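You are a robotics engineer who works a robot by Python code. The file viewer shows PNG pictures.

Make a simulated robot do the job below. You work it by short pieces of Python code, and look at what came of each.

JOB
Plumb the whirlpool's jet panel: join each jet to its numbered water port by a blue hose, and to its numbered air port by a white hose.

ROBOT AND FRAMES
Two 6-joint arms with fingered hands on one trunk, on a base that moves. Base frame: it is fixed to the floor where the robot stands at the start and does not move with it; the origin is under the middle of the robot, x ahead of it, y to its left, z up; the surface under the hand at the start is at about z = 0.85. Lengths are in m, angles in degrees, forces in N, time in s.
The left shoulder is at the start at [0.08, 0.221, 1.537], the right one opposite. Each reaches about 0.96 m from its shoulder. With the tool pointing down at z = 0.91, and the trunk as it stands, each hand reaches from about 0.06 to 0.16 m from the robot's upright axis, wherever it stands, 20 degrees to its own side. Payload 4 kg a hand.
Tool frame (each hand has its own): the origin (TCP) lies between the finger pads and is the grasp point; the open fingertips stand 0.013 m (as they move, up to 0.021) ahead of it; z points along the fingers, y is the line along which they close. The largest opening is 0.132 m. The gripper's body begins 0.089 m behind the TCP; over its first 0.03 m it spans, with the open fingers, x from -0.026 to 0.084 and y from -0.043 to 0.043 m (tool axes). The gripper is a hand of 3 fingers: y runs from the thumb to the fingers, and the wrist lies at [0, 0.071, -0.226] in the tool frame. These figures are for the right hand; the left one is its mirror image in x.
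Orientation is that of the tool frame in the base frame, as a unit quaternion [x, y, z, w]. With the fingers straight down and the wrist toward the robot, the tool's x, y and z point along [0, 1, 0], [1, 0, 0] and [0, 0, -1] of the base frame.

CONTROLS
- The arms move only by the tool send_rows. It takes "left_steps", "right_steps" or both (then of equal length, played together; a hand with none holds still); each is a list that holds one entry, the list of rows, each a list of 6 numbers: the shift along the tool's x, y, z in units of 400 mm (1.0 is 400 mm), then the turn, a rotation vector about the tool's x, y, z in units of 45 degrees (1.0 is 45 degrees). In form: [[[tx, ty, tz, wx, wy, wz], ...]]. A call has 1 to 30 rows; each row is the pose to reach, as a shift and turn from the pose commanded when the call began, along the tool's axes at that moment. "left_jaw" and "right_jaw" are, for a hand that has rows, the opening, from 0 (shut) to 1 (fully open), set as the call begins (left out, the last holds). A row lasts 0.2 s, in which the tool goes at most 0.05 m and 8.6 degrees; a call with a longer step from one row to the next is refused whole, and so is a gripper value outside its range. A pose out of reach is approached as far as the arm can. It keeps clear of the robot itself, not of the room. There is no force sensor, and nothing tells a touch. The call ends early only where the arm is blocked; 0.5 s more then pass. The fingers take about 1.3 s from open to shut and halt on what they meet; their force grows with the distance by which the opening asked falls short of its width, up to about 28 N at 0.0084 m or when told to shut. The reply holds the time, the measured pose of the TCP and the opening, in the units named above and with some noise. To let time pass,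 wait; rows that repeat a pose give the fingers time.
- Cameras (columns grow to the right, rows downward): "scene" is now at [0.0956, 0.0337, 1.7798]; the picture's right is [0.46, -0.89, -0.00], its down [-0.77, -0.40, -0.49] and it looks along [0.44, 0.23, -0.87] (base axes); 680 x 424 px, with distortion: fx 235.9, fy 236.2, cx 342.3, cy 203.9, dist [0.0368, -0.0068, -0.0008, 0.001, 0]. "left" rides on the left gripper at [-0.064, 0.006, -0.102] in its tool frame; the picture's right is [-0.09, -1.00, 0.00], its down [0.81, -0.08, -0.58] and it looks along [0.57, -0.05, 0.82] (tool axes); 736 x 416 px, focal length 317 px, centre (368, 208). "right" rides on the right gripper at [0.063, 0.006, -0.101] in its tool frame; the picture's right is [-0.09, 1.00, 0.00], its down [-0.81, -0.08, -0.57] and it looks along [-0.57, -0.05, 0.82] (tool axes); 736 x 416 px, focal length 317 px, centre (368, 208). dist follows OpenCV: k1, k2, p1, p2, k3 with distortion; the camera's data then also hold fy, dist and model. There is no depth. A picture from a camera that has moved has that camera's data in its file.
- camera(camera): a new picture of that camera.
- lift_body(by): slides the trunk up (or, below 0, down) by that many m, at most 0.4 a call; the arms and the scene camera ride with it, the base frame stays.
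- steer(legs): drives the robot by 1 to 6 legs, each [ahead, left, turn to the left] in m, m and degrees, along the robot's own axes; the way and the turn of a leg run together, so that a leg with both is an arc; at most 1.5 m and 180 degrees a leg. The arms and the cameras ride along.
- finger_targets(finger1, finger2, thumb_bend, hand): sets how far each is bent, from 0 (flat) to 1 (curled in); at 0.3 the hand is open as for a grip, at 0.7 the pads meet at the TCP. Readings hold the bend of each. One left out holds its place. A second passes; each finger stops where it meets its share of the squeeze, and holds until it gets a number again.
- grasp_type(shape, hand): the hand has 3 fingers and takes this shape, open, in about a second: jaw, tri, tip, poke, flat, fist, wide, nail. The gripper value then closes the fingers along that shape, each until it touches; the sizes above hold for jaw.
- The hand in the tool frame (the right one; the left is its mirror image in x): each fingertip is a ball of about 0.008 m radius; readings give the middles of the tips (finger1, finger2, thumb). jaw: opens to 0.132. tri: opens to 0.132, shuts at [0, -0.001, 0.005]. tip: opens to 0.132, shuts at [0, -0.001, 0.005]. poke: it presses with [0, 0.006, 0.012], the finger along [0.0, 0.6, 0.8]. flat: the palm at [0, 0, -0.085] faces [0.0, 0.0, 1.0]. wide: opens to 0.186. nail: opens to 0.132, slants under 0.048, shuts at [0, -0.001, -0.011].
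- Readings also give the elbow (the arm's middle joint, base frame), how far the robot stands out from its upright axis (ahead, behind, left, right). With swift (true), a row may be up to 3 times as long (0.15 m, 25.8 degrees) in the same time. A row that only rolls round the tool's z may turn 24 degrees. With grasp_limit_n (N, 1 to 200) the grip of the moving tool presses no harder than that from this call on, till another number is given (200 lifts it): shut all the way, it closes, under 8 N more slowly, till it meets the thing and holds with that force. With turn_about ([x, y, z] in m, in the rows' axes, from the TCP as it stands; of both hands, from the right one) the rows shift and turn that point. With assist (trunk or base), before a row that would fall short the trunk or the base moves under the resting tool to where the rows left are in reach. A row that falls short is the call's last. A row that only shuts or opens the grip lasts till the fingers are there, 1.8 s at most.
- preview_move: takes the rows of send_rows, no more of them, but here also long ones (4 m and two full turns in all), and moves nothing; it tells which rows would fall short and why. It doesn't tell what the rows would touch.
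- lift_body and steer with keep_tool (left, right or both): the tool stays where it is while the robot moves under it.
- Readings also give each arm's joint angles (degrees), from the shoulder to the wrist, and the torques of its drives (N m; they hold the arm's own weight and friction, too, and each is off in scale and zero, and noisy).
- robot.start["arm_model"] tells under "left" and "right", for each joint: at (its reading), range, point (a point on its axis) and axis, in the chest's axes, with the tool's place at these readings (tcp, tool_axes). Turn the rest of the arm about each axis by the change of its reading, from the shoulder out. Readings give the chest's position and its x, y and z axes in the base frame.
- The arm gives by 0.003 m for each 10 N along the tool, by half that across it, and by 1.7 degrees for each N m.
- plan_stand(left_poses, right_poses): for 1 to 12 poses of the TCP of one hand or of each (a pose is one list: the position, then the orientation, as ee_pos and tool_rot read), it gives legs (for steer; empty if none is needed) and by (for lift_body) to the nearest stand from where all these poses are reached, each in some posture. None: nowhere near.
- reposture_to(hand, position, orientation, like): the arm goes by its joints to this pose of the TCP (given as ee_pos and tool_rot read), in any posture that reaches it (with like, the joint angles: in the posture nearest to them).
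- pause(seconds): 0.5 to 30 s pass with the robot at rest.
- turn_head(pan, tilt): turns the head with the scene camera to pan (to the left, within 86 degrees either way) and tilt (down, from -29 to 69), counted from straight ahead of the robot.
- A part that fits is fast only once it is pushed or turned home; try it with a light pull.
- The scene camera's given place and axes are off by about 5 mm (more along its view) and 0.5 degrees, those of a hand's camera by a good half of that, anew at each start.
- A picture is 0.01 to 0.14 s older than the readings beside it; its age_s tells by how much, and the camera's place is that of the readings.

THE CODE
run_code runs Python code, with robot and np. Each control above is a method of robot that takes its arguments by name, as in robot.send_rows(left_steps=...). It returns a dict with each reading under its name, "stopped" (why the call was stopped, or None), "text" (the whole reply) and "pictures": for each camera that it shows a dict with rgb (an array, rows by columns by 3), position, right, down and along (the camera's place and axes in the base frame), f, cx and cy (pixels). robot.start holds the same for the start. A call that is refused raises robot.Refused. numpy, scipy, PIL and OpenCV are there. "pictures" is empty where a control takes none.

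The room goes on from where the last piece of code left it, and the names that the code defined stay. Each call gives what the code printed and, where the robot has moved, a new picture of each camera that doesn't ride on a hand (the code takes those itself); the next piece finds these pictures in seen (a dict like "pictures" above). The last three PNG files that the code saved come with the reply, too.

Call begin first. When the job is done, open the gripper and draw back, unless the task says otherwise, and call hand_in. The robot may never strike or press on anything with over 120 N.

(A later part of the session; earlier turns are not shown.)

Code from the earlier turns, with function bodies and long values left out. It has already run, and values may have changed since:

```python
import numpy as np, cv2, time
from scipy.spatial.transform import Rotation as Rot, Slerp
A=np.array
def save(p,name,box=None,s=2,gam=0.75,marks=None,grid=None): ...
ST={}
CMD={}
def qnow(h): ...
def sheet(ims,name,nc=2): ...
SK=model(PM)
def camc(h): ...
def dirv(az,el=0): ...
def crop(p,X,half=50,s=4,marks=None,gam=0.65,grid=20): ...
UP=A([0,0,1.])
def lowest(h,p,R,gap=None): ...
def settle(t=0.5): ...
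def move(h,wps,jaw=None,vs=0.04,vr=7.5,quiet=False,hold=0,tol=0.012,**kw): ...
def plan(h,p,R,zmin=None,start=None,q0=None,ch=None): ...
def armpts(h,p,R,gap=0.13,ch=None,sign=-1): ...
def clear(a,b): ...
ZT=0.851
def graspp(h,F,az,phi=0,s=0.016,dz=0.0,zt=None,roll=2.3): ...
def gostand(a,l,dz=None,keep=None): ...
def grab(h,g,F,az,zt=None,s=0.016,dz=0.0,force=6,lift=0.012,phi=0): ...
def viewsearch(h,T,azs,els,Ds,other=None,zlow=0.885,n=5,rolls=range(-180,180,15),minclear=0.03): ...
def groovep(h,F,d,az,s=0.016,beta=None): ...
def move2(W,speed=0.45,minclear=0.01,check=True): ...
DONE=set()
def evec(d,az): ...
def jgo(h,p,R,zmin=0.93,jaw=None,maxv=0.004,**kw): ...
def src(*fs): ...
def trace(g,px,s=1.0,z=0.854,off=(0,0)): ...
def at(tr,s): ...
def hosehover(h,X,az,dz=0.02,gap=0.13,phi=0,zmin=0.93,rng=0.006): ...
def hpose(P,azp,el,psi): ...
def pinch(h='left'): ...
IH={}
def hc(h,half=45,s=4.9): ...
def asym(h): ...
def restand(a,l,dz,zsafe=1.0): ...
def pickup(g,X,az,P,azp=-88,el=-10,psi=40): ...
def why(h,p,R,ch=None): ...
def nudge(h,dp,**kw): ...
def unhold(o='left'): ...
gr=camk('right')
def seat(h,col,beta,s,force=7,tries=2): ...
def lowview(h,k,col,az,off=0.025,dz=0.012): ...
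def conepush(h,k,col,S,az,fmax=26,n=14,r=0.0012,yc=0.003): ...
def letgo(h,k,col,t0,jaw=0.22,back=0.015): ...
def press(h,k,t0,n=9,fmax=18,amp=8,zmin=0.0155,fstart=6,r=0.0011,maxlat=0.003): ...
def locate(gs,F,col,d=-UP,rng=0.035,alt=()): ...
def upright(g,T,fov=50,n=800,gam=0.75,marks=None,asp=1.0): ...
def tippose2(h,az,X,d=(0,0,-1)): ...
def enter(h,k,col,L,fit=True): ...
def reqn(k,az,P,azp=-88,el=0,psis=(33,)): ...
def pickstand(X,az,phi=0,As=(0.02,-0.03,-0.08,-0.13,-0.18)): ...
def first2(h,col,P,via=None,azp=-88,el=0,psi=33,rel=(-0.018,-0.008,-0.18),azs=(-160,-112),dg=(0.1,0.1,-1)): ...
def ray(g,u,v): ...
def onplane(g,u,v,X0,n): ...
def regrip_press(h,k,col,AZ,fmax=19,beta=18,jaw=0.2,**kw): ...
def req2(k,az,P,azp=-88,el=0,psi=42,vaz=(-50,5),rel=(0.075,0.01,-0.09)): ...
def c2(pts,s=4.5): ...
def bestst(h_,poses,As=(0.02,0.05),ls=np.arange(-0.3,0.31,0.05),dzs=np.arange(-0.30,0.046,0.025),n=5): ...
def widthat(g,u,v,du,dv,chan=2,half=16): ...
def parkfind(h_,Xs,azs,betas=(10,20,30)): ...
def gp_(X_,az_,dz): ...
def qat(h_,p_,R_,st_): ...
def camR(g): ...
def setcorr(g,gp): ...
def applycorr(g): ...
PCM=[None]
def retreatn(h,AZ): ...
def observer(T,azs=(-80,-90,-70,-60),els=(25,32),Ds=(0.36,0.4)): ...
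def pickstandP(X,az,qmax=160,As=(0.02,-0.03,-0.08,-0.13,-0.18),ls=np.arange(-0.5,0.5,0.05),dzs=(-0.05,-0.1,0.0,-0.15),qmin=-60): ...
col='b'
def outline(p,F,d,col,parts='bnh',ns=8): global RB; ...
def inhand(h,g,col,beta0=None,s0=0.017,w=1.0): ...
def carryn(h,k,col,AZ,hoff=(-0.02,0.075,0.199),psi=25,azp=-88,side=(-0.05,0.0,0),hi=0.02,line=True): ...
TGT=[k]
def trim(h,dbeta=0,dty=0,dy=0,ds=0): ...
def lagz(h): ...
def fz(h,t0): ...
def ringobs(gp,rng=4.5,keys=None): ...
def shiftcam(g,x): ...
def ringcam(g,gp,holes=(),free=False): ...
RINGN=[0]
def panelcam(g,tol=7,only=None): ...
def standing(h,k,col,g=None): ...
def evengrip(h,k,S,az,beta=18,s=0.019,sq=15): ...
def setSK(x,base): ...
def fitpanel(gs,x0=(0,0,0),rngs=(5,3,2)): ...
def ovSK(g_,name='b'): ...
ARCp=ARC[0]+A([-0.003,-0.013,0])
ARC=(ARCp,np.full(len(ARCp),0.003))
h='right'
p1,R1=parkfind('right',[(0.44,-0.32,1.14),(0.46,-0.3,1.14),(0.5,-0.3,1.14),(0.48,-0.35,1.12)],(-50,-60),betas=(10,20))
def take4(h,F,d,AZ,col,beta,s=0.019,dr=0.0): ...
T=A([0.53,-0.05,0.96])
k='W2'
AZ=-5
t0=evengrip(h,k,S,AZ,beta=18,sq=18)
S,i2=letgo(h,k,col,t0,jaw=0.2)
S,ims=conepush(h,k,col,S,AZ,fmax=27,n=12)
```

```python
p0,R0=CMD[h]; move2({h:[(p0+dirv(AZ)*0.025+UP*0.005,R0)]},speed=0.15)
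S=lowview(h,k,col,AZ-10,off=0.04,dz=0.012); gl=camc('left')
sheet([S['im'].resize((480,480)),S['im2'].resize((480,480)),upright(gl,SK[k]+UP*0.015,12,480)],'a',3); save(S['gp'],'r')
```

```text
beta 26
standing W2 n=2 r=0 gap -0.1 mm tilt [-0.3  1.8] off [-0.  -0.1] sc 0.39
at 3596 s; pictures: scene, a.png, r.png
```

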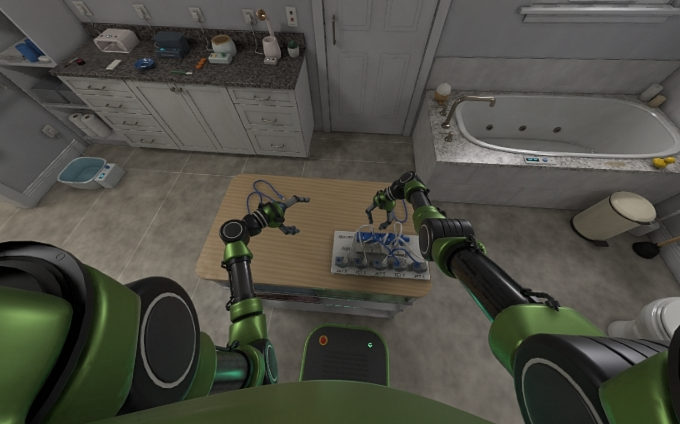

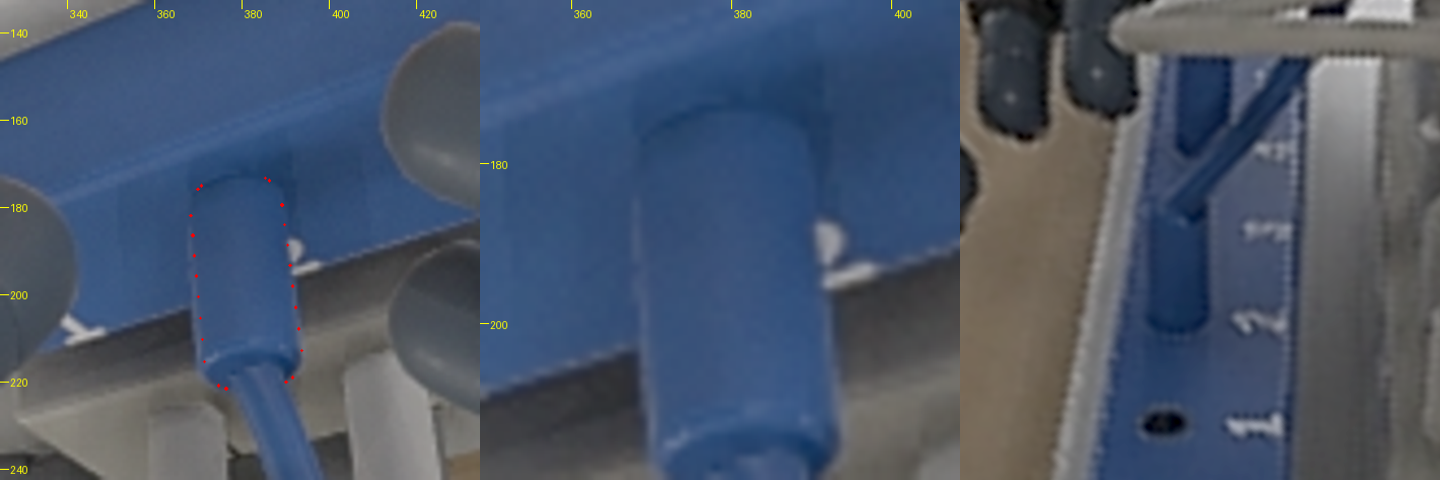

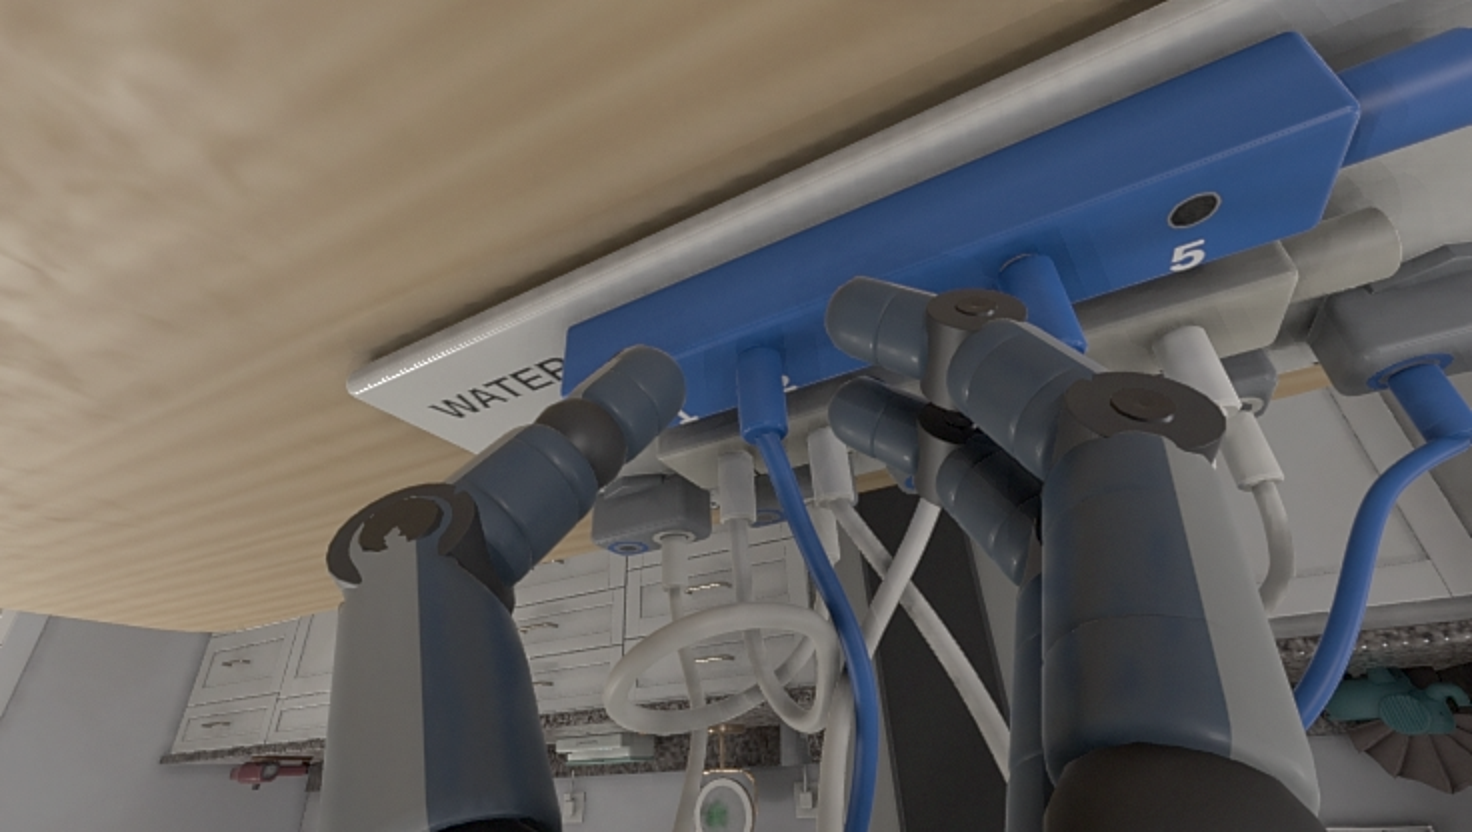

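```python
DONE.add('W2'); TGT[0]=None
p0,R0=CMD[h]; e=dirv(-15)
move2({h:[(p0+e*0.03+UP*0.015,R0),(p0+e*0.07+UP*0.07,R0)]},speed=0.3); settle(0.5)
move(h,CMD[h],jaw=0.7,hold=4,quiet=True); settle(0.7); gr=camc(h); save(gr,'r')
p0,R0=CMD[h]; p1,R1=groovep(h,A([0.60,-0.42,1.08]),-UP,-55,beta=20)
move2({h:[(p0+A([0.02,-0.06,0.08]),Rot.from_euler('z',-15,degrees=True)*R0),(p1,R1)]},speed=0.6)
ARCp=np.r_[ARC[0],A([[0.44,-0.13,1.06],[0.47,-0.09,1.03]])]; OBST=(ARCp,np.full(len(ARCp),0.012)); ARC=(ARCp,np.full(len(ARCp),0.003))
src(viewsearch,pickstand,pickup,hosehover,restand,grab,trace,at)
T=A([0.73,-0.16,ZT])
cand=viewsearch('left',T,[0,-30,30,-60,60,-90],[75,65,55],[0.3,0.34],zlow=1.0)
```

```text
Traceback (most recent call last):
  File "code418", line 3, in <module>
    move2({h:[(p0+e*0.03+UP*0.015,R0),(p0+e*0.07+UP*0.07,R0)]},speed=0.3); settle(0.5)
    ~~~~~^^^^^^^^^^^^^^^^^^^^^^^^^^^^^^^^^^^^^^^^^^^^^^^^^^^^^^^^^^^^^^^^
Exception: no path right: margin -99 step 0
at 3596 s; pictures: none, as the robot has not moved
```

```python
p0,R0=CMD[h]; print(p0,why(h,p0,R0),qnow(h).round(0))
def tiltR(R,az,deg): return Rot.from_rotvec(np.cross(UP,dirv(az))*np.radians(-deg))*R
for dv,yaw,db in[((0.01,-0.003,0.03),0,0),((0.02,-0.005,0.03),-5,0),((0.03,-0.01,0.04),-10,0),((0.03,-0.01,0.04),0,6),((0.05,-0.02,0.09),-15,6),((0.06,-0.06,0.16),-25,6)]:
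    R_=Rot.from_euler('z',yaw,degrees=True)*tiltR(R0,-15,db); print(dv,yaw,db,why(h,p0+A(dv),R_),R_.apply([0,0,1]).round(2))
```

```text
[ 0.5841 -0.0604  0.9319]   -1r  [ -3.  39.  26.  49. -75. 107.]
(0.01, -0.003, 0.03) 0 0    5r  [-0.42  0.11 -0.9 ]
(0.02, -0.005, 0.03) -5 0    5r  [-0.41  0.15 -0.9 ]
(0.03, -0.01, 0.04) -10 0    9r  [-0.4   0.19 -0.9 ]
(0.03, -0.01, 0.04) 0 6   12r  [-0.33  0.09 -0.94]
(0.05, -0.02, 0.09) -15 6   33r  [-0.3   0.17 -0.94]
(0.06, -0.06, 0.16) -25 6   287  [-0.26  0.22 -0.94]
at 3596 s; pictures: none, as the robot has not moved
```

```python
Rz=lambda a:Rot.from_euler('z',a,degrees=True)
move(h,[(p0+A([0.01,-0.003,0.012]),tiltR(R0,-15,4)),(p0+A([0.03,-0.01,0.04]),Rz(-5)*tiltR(R0,-15,6)),(p0+A([0.05,-0.02,0.09]),Rz(-12)*tiltR(R0,-15,6))],vs=0.008,vr=3,quiet=True); settle(0.5)
move(h,CMD[h],jaw=0.7,hold=4,quiet=True); settle(0.7); gr=camc(h); save(gr,'r')
p0,R0=CMD[h]; p1,R1=groovep(h,A([0.60,-0.42,1.08]),-UP,-55,beta=20)
move2({h:[(p0+A([0.01,-0.06,0.07]),Rz(-15)*R0),(p1,R1)]},speed=0.6)
ARCp=np.r_[ARC[0],A([[0.44,-0.13,1.06],[0.47,-0.09,1.03]])]; OBST=(ARCp,np.full(len(ARCp),0.012)); ARC=(ARCp,np.full(len(ARCp),0.003))
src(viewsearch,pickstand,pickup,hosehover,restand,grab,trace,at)
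T=A([0.73,-0.16,ZT])
cand=viewsearch('left',T,[0,-30,30,-60,60,-90],[75,65,55],[0.3,0.34],zlow=1.0)
```

```text
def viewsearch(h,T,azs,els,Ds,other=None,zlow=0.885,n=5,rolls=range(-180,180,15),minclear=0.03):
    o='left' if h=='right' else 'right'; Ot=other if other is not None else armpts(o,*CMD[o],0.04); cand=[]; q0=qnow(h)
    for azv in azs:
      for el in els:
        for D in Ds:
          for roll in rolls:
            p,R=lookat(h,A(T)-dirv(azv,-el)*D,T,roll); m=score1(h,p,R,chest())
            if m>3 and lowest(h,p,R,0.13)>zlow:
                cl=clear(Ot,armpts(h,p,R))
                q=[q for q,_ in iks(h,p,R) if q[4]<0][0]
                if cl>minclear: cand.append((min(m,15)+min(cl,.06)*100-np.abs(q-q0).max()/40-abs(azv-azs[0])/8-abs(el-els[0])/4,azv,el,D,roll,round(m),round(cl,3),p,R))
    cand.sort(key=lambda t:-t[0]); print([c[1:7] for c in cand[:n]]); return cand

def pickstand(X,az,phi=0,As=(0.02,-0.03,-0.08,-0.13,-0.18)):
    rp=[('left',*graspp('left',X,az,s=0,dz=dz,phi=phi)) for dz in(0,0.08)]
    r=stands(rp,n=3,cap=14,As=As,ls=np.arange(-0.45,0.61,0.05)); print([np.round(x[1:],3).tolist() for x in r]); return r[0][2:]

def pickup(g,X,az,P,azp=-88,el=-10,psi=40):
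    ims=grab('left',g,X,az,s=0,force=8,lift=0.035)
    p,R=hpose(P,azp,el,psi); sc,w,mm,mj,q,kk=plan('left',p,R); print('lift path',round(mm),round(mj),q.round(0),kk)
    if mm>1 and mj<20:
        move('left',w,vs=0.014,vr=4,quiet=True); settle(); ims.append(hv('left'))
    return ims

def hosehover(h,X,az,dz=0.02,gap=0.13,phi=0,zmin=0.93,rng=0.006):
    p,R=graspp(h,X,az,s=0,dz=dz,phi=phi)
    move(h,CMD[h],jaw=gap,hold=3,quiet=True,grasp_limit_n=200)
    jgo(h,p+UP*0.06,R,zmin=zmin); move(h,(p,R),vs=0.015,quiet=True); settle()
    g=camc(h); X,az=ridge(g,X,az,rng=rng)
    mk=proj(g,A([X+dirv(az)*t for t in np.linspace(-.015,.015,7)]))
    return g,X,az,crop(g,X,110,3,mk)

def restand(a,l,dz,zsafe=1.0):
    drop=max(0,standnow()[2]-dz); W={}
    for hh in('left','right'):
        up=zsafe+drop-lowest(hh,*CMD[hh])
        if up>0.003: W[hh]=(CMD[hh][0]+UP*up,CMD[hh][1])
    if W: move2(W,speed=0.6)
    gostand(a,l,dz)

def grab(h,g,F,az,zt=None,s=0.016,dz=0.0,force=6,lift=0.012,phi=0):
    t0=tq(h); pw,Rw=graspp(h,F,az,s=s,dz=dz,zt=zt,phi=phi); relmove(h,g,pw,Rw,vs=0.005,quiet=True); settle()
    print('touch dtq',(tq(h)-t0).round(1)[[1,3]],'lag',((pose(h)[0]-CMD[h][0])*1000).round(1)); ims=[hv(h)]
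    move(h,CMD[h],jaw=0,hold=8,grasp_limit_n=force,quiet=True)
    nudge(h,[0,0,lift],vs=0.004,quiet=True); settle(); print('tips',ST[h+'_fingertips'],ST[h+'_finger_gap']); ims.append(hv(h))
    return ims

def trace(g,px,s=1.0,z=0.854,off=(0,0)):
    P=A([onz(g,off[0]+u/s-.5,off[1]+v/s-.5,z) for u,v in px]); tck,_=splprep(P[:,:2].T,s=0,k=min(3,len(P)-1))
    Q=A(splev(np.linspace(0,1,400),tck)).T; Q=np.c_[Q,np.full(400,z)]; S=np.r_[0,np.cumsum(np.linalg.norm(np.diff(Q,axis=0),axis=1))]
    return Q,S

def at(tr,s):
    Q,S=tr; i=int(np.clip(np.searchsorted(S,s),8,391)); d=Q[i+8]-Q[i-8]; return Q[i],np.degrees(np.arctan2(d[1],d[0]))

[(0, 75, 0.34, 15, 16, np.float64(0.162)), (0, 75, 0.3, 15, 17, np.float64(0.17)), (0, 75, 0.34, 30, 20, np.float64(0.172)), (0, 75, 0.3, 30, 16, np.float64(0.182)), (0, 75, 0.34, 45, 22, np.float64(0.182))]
at 3607 s; pictures: scene, r.png
```

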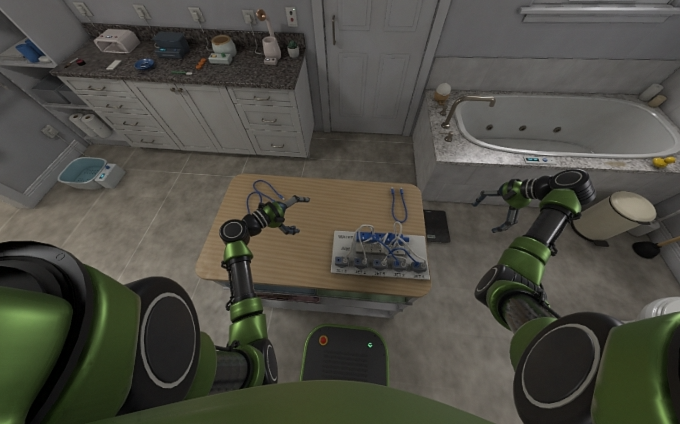

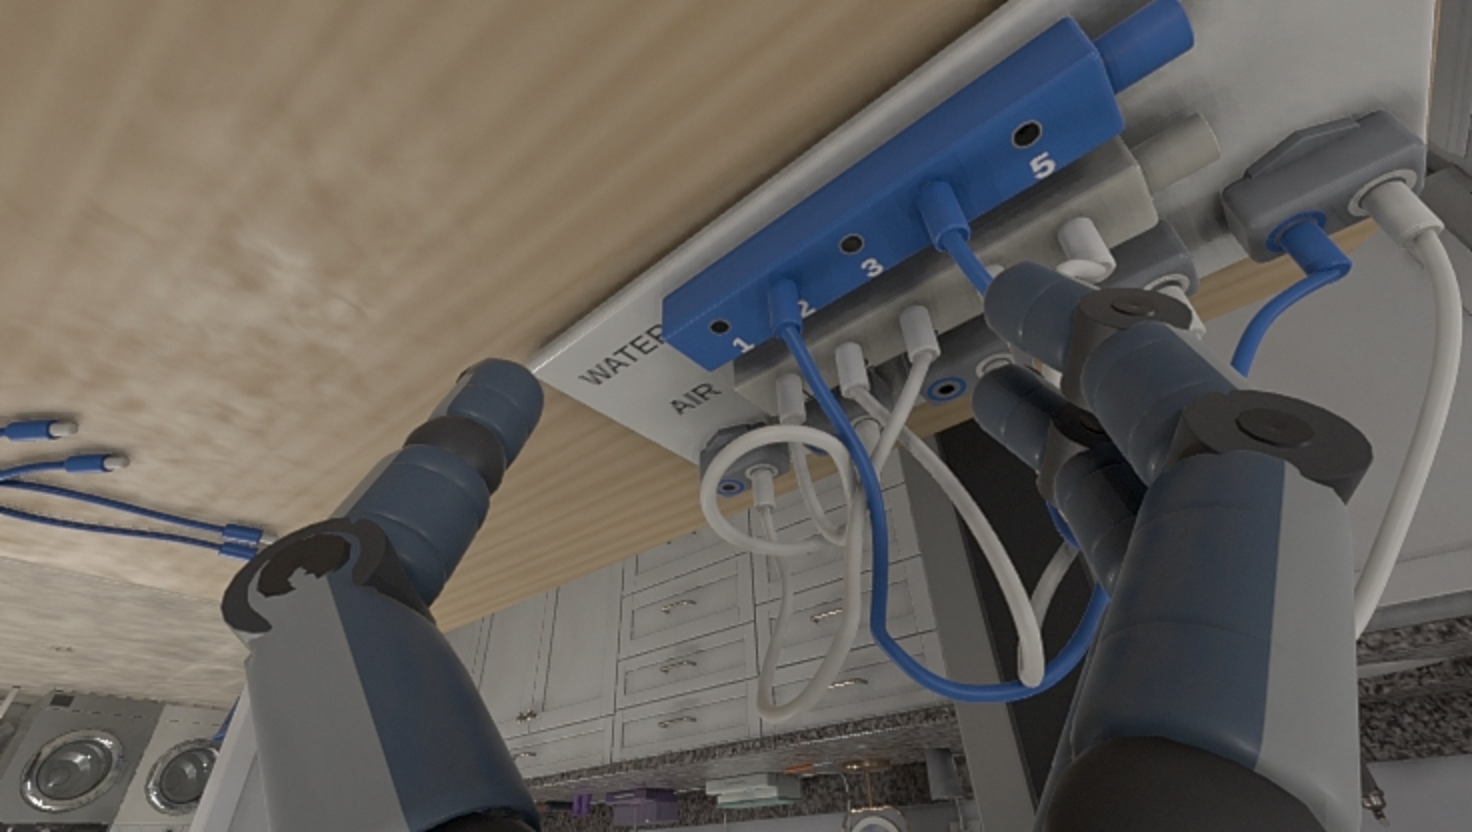

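```python
c=cand[0]; print(c[7],lowest('left',c[7],c[8],0.1))
def pathclear(hh,p,R,gap=0.09,**kw):
    sc,w,mm,mj,q,kk=plan(hh,p,R,**kw); return round(mm),round(mj),q.round(0),round(min(clear(armpts(hh,p_,R_,gap),OBST) for p_,R_ in w),3)
move2({'left':(CMD['left'][0]+A([0.05,0,0.10]),CMD['left'][1])},speed=0.7)
pc=pathclear('left',c[7],c[8],zmin=1.08); print(pc)
if pc[-1]>0.01:
    jgo('left',c[7],c[8],zmin=1.08); settle(); gl=camc('left'); save(gl,'l',grid=50); print(qnow('left').round(0))
```

```text
[ 0.6837 -0.1567  1.0655] 1.0464604576801377
(35, 4, array([-34.,  26.,  64.,  39., -49.,  61.]), np.float64(0.077))
[-34.  26.  65.  38. -49.  62.]
at 3615 s; pictures: scene, l.png
```

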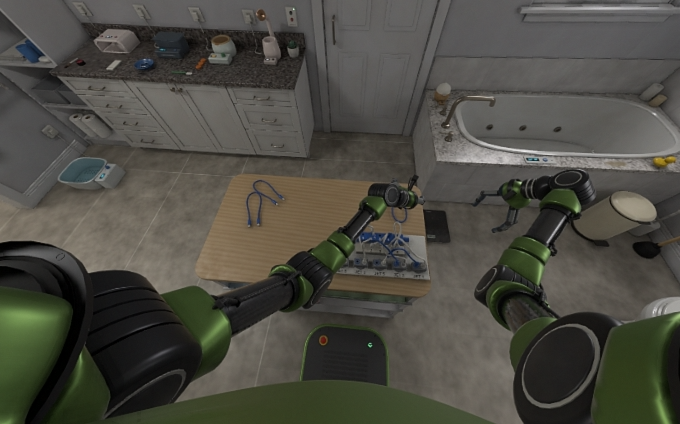

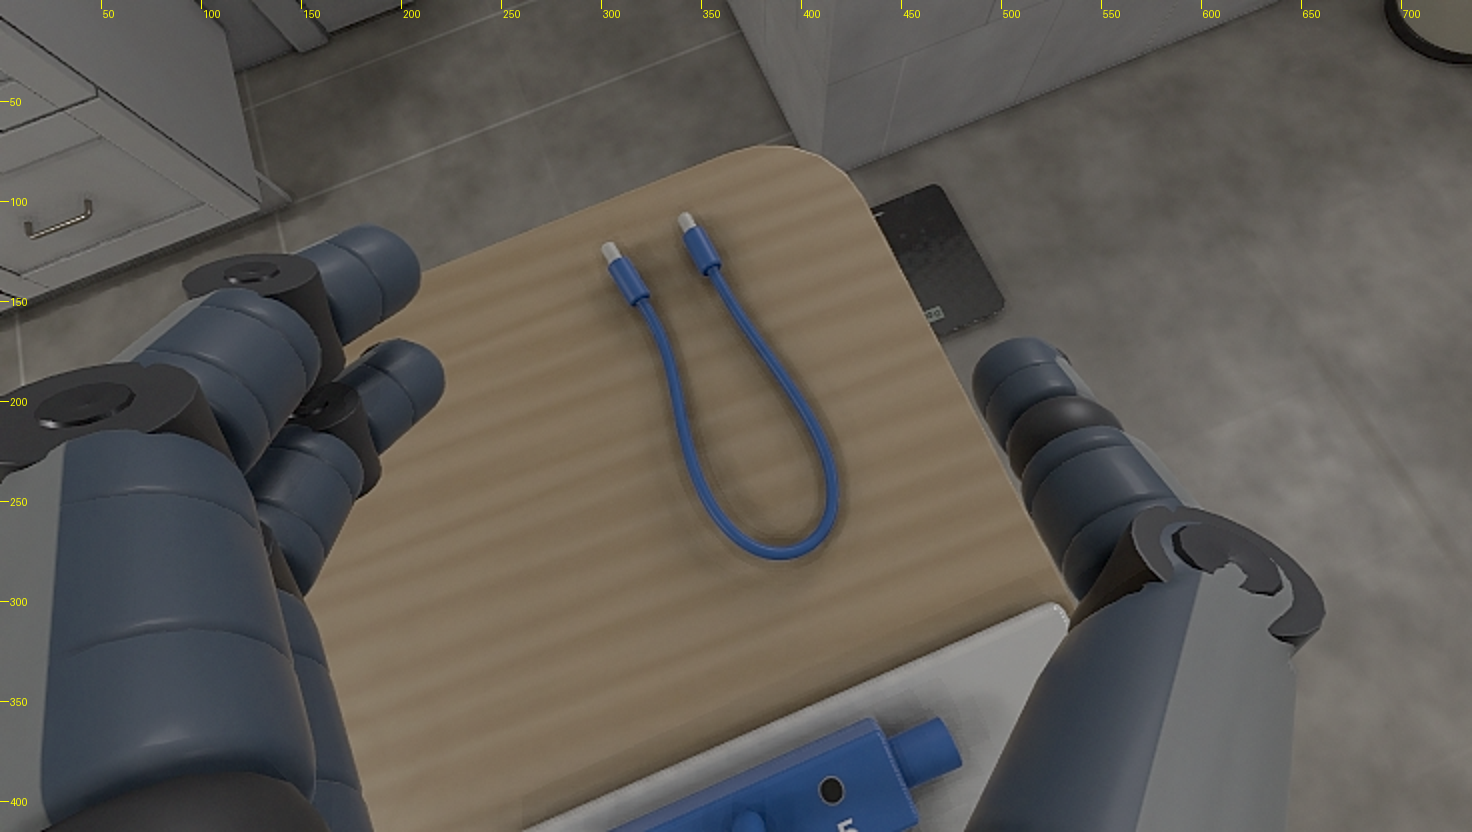

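```python
tr=trace(gl,[(713,270),(735,312),(765,353),(800,400),(825,450),(832,495),(818,537),(780,553),(738,538),(703,490),(682,420),(668,350),(643,300)],2.0)
X,az=at(tr,0.108); print(tr[1][-1],X,az); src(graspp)
az=az%360
st=pickstandP(X,az,ls=np.arange(-0.5,0.3,0.05),dzs=(-0.05,-0.1,0.0,-0.15,-0.2)); print(st,qat('left',*graspp('left',X,az,s=0),st))
p,R=graspp('left',X,az,s=0); print(R.as_matrix().round(2), 'wrist',p+R.apply([0,0.071,-0.226]))
```

```text
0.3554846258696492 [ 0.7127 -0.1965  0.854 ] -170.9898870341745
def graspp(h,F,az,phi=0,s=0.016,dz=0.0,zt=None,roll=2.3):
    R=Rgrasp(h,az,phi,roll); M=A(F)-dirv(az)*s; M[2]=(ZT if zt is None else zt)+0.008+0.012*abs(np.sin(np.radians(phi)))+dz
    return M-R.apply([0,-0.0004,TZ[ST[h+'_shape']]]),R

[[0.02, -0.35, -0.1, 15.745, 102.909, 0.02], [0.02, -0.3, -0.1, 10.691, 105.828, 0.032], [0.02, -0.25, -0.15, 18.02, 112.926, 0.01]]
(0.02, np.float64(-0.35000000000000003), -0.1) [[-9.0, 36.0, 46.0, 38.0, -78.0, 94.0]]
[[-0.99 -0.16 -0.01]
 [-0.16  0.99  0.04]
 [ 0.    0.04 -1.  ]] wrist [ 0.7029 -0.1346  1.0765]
at 3615 s; pictures: none, as the robot has not moved
```

```python
move2({'left':(CMD['left'][0]+A([0.0,0.2,0.10]),CMD['left'][1])},speed=0.7)
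restand(0.02,-0.32,-0.10,zsafe=1.05); print(CMD['left'][0],CMD['right'][0],clear(armpts('left',*CMD['left'],0.09),OBST))
p,R=graspp('left',X,az,s=0,dz=0.08); pc=pathclear('left',p,R,gap=0.02,zmin=0.93); print(pc)
if pc[-1]>0.0 and pc[0]>1:
    g,X,az,im=hosehover('left',X,az,rng=0.008,zmin=0.93,gap=0.12); print(X,az,qnow('left').round(0)); im.save('a.png')
```

```text
stand [ 0.022 -0.322 -0.101  7.4  ]
[ 0.744  -0.2279  1.0694] [ 0.6649 -0.693   1.0657] 0.03241920819452193
(26, 4, array([-12.,  35.,  62.,  37., -88., 105.]), np.float64(0.021))
ridge off -2.2 mm az 191 sc 0.57
[ 0.7123 -0.1943  0.854 ] 191.0101129658255 [-12.  35.  52.  37. -79.  99.]
at 3632 s; pictures: scene, a.png
```

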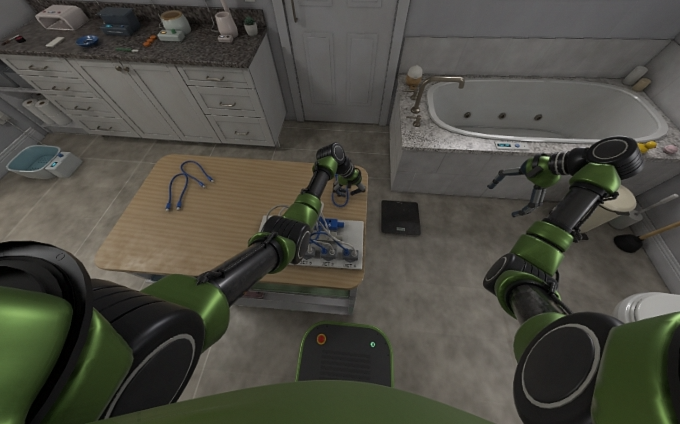

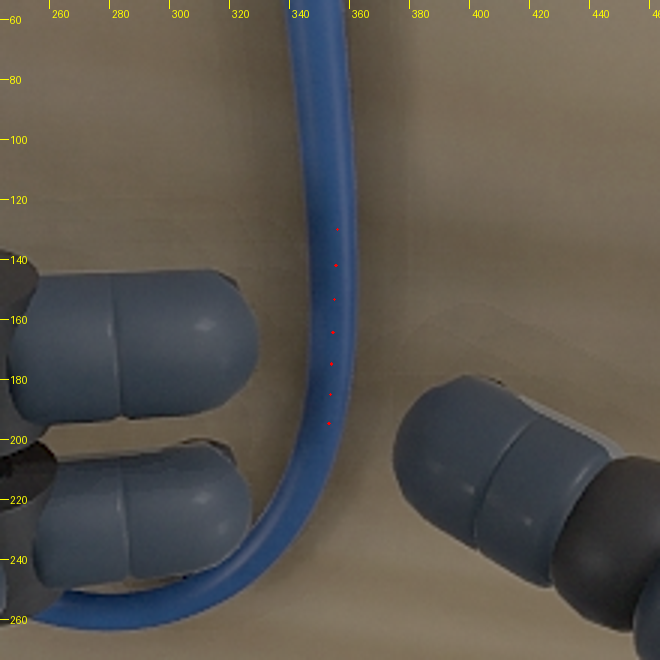

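```python
for P in([0.68,-0.17,1.17],[0.66,-0.15,1.2],[0.68,-0.25,1.17],[0.7,-0.2,1.15]):
    p,R=hpose(P,-88,-10,40); print(P,why('left',p,R),pathclear('left',p,R,gap=0.0))
```

```text
[0.68, -0.17, 1.17]   317  (25, 3, array([  8.,  25.,  78., 108., -74., 141.]), np.float64(0.026))
[0.66, -0.15, 1.2]   247  (23, 3, array([ 11.,  24.,  85., 107., -75., 148.]), np.float64(0.025))
[0.68, -0.25, 1.17]   327  (28, 3, array([ -0.,  22.,  82., 106., -66., 140.]), np.float64(0.025))
[0.7, -0.2, 1.15]   367  (27, 3, array([  5.,  27.,  72., 109., -72., 135.]), np.float64(0.024))
at 3632 s; pictures: none, as the robot has not moved
```

```python
ims=pickup(g,X,az,A([0.70,-0.19,1.18])); sheet([i.resize((440,440)) for i in ims],'a',3); print(ST['left_fingertips'],pinch())
```

```text
touch dtq [-1.1 -1.2] lag [-0.9 -0.5  0.7]
tips [[-0.0117, 0.0062, -0.0103], [0.0127, 0.0064, -0.01], [-0.0002, -0.0092, -0.0122]] 0.0001
lift path 26 3 [  6.  27.  76. 108. -71. 140.] 0
[[-0.0117, 0.0062, -0.0103], [0.0127, 0.0064, -0.01], [-0.0002, -0.0092, -0.0122]] [ 0.7  -0.19  1.18]
at 3646 s; pictures: scene, a.png
```

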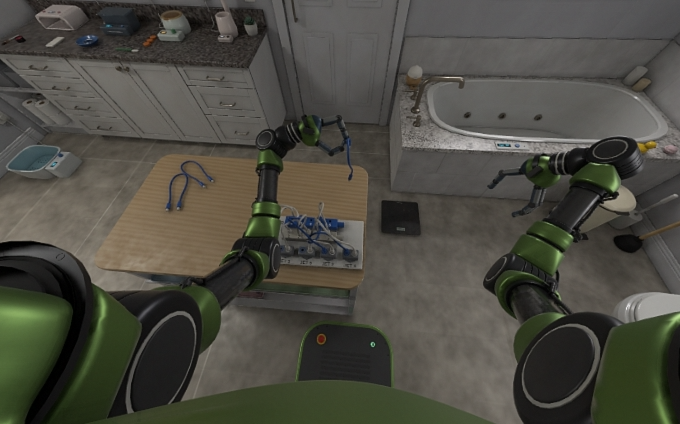

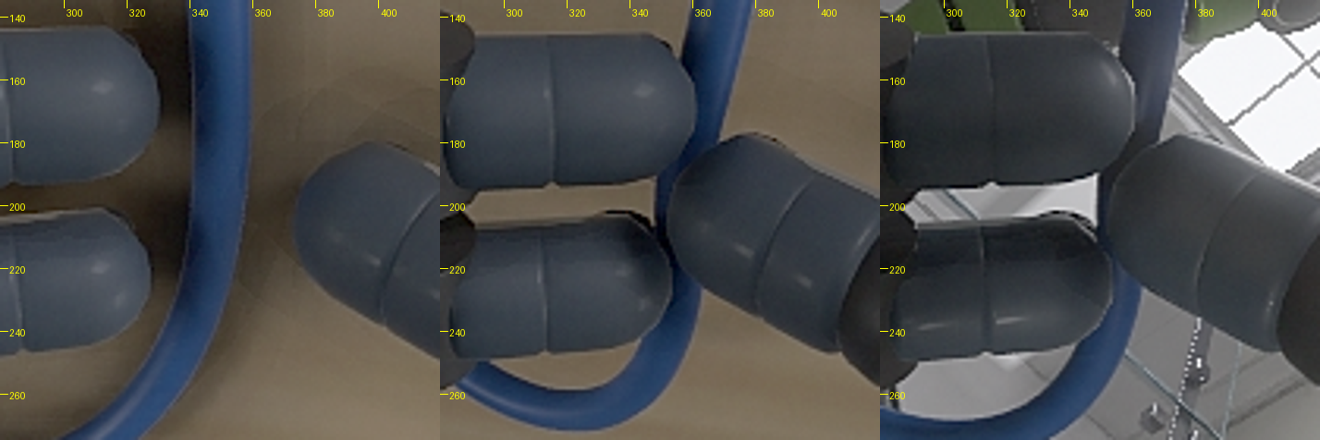

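```python
move2({'right':(CMD['right'][0]+A([0,0,0.05]),CMD['right'][1])},speed=0.6)
gostand(0.02,-0.32,-0.054); gostand(0.02,0.04,-0.054); print(pinch(),CMD['right'][0])
gostand(-0.18,0.04,-0.054); print(pinch(),CMD['right'][0],ST['left_fingertips'],clear(armpts('right',*CMD['right'],0.09),OBST))
col='b'; k='J5b'; print(SK[k])
p1,R1=groovep(h,A([0.30,-0.20,1.07]),-UP,-140,beta=25); print(why(h,p1,R1),pathclear(h,p1,R1,zmin=0.97))
```

```text
stand [ 0.022 -0.322 -0.053  7.4  ]
stand [ 0.018  0.043 -0.053  7.2  ]
[0.6499 0.173  1.2278] [ 0.6162 -0.33    1.1628]
stand [-0.174  0.04  -0.053  7.2  ]
[0.4576 0.1469 1.2285] [ 0.4257 -0.3581  1.1633] [[-0.0117, 0.0062, -0.0103], [0.0127, 0.0064, -0.01], [-0.0002, -0.0092, -0.0122]] 0.13531668214399808
[ 0.4272 -0.0906  0.8976]
   64  (2, 3, array([  11.,  -11.,  141.,  -14.,  -85., -129.]), np.float64(0.026))
at 3656 s; pictures: scene
```

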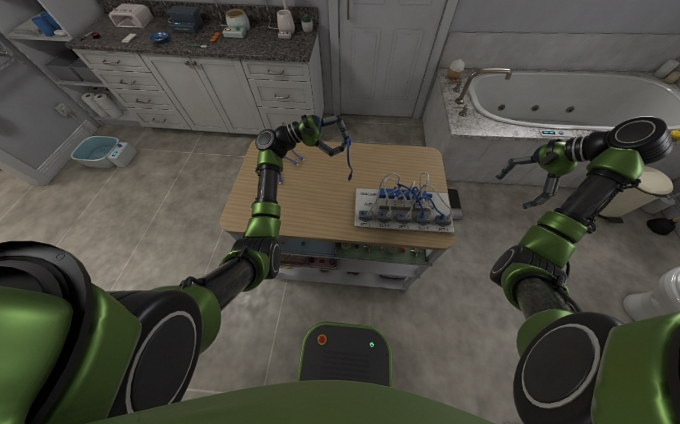

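```python
p1,R1=groovep(h,A([0.32,-0.20,1.08]),-UP,-135,beta=25); pc=pathclear(h,p1,R1,zmin=0.99); print(why(h,p1,R1),pc)
jgo(h,p1,R1,zmin=0.99)
F,d,gs,ims=first2(h,col,[0.385,-0.04,1.2],via=[[0.39,0.12,1.22]],psi=45,rel=(-0.03,-0.015,-0.165),azs=(-108,-150),dg=(0.05,0.05,-1)); sheet(ims,'a',3); save(gs[-1],'r')
```

```text
84  (2, 3, array([  13.,   -7.,  138.,   -9.,  -86., -134.]), np.float64(0.029))
view az -108 beta 28 margin 15
view az -150 beta 28 margin 10
locate [ 0.364  -0.0511  1.0326] [ 0.11    0.1657 -0.98  ] [np.float64(0.63), np.float64(0.62)]
[-0.021  -0.0111 -0.1674]
at 3685 s; pictures: scene, a.png, r.png
```

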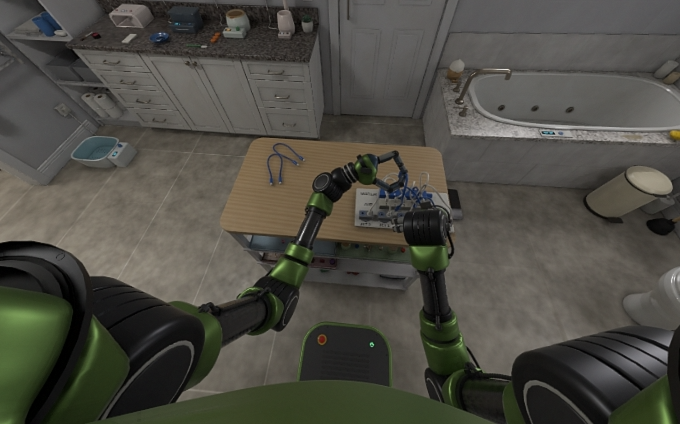

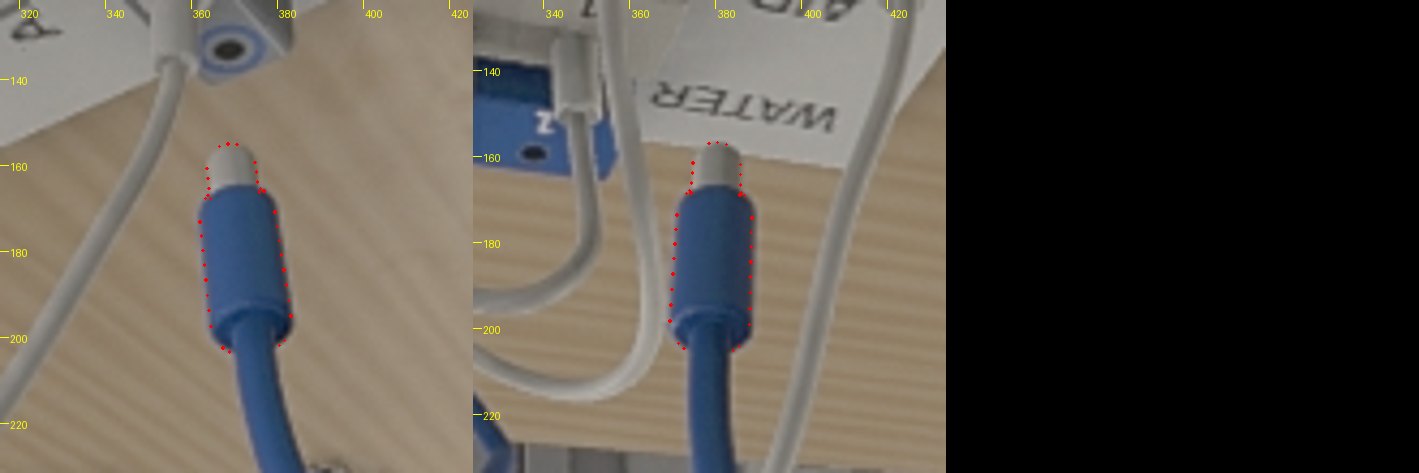

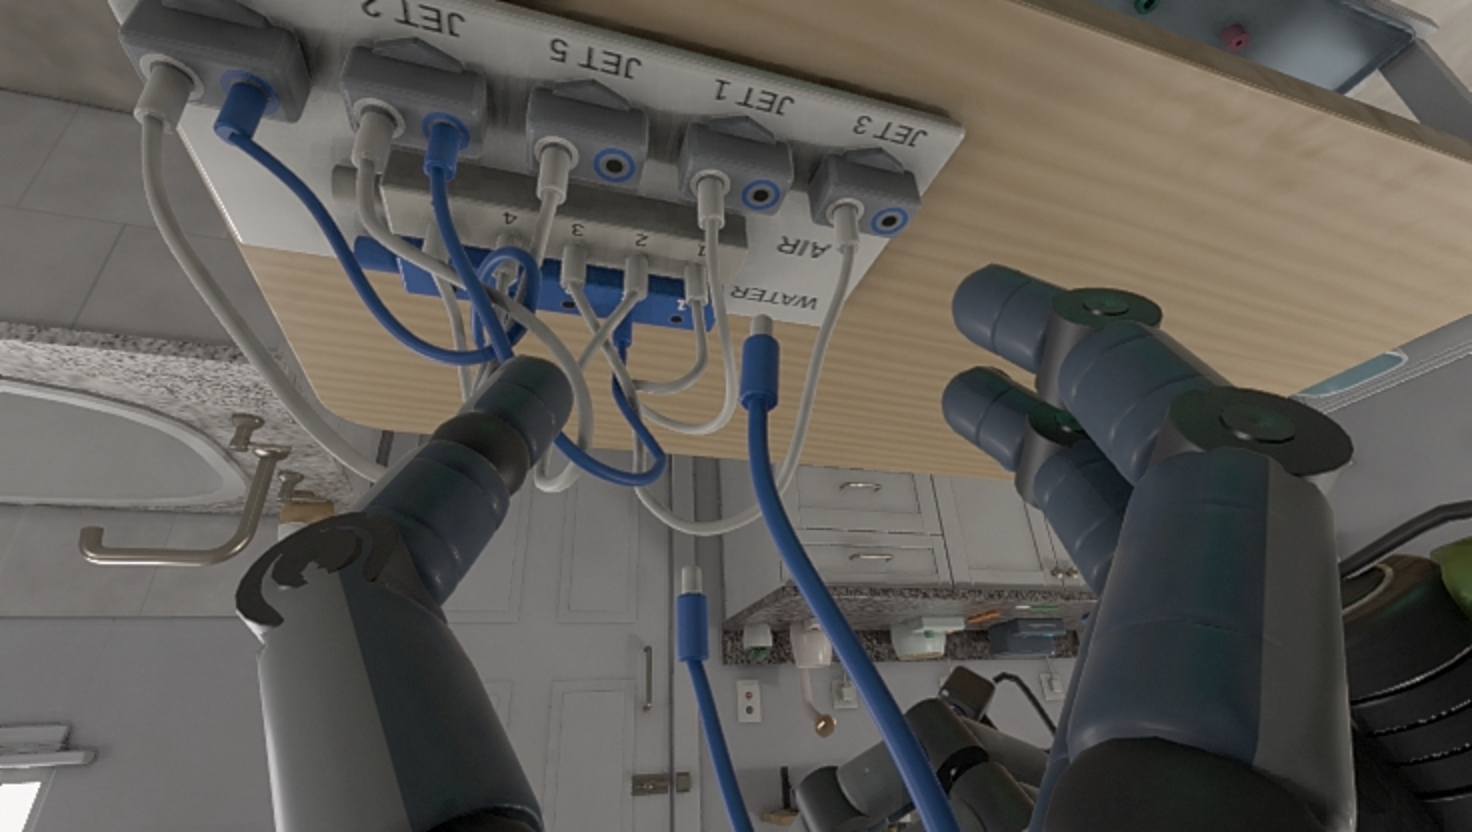

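```python
for a in(-125,-135,-145):
    pr=groovep(h,F,d,a,beta=27,s=0.019); print(a,why(h,*pr),round(clear(armpts('left',*CMD['left'],0.0),armpts(h,*pr,0.04)),3))
pr=groovep(h,F,d,-135,beta=27,s=0.019)
if clear(armpts('left',*CMD['left'],0.0),armpts(h,*pr,0.04))>0.006:
    ims=take4(h,F,d,-135,col,27); sheet([i.resize((440,440)) for i in ims],'a',3); print(IH[h])
```

```text
-125   16e  0.059
-135   16e  0.058
-145   17e  0.055
take: shift [ 1.2 -0.4  0.2] depth diff 1.0 sc 0.62
seat: s 20.0 y -1.5 beta 29 sc 0.52
seat: s 19.5 y -1.4 beta 28 sc 0.53
[[0.0118, 0.0109, 0.0061], [-0.012, 0.0063, 0.0048], [-0.0005, -0.0115, 0.003]] asym 4.6
inhand Ft [ 6.8 -0.3 22.3] beta 20.3 s 19.0 sc 0.46
(array([ 0.0068, -0.0003,  0.0223]), array([ 0.3434, -0.1288,  0.9303]))
at 3698 s; pictures: scene, a.png
```

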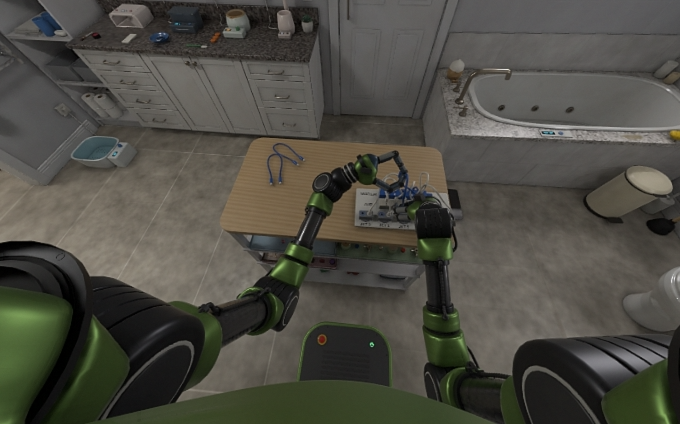

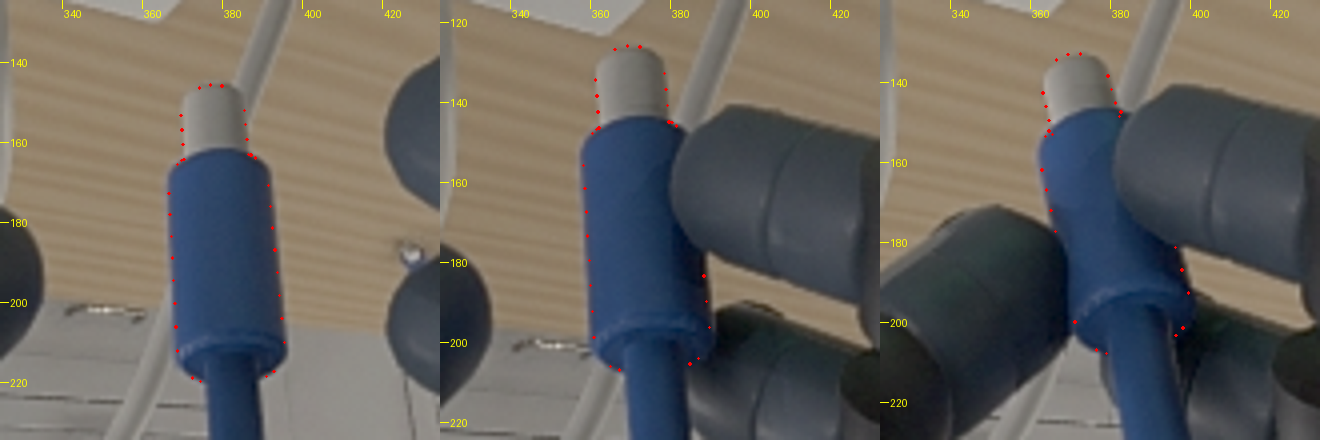

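```python
move(h,CMD[h],jaw=0.27,hold=4,quiet=True,grasp_limit_n=200); settle(1.0)
nudge(h,evec(d,-135)*0.0011,vs=0.002,quiet=True); settle(0.7); i0=hc(h,55,4.0)
ims=seat(h,col,27,0.019); sheet([i.resize((440,440)) for i in [i0]+ims],'a',3); print(asym(h),IH[h])
```

```text
seat: s 19.0 y -1.0 beta 28 sc 0.53
[[0.0124, 0.0106, 0.0057], [-0.0119, 0.0068, 0.0059], [-0.0004, -0.0112, 0.0024]] asym 3.8
inhand Ft [ 7.4  1.1 21.9] beta 22.5 s 19.0 sc 0.50
0.0038000000000000004 (array([0.0074, 0.0011, 0.0219]), array([ 0.3828, -0.0459,  0.9227]))
at 3708 s; pictures: scene, a.png
```

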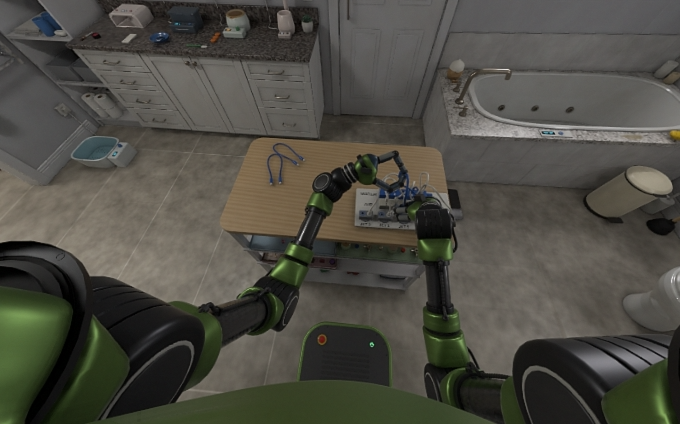

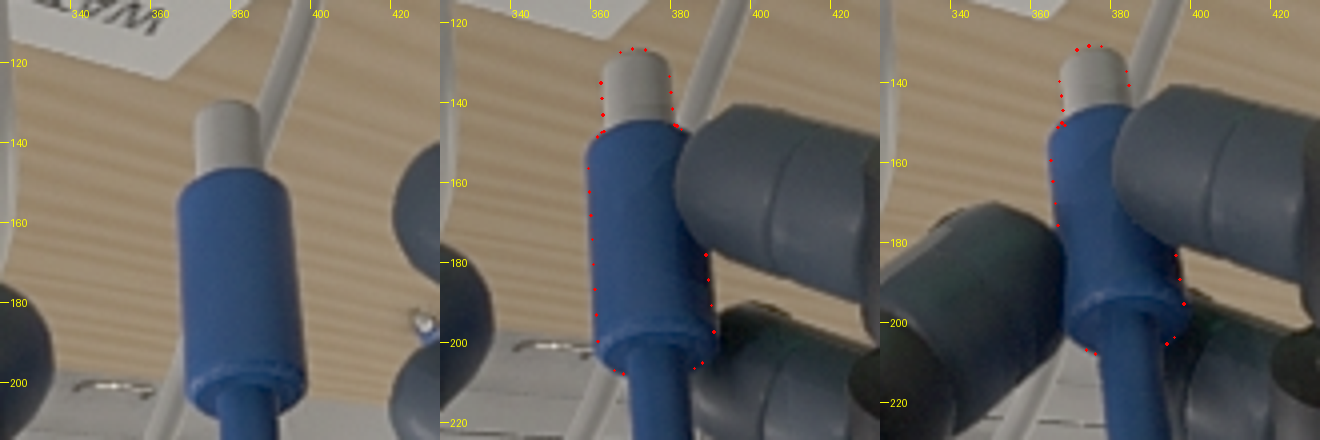

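```python
AZ=-126; TGT[0]=k; PCM[0]=None
L,ims=carryn(h,k,col,AZ,hoff=(0.0,0.055,0.18),psi=42,side=(-0.065,0.012,0),hi=0.016); print(RINGN); sheet(ims,'a',3)
```

```text
29e    28r  clear 0.043
inhand Ft [ 6.9  0.9 22. ] beta 20.6 s 18.9 sc 0.44
J5b n=2 tip [-2.5 -1.3 21.8] tilt [2.4 1.6] beta 20.2 Ft [ 6.8  1.  22. ] sc 0.44
asym 5.0
[118]
at 3717 s; pictures: scene, r.png, a.png
```

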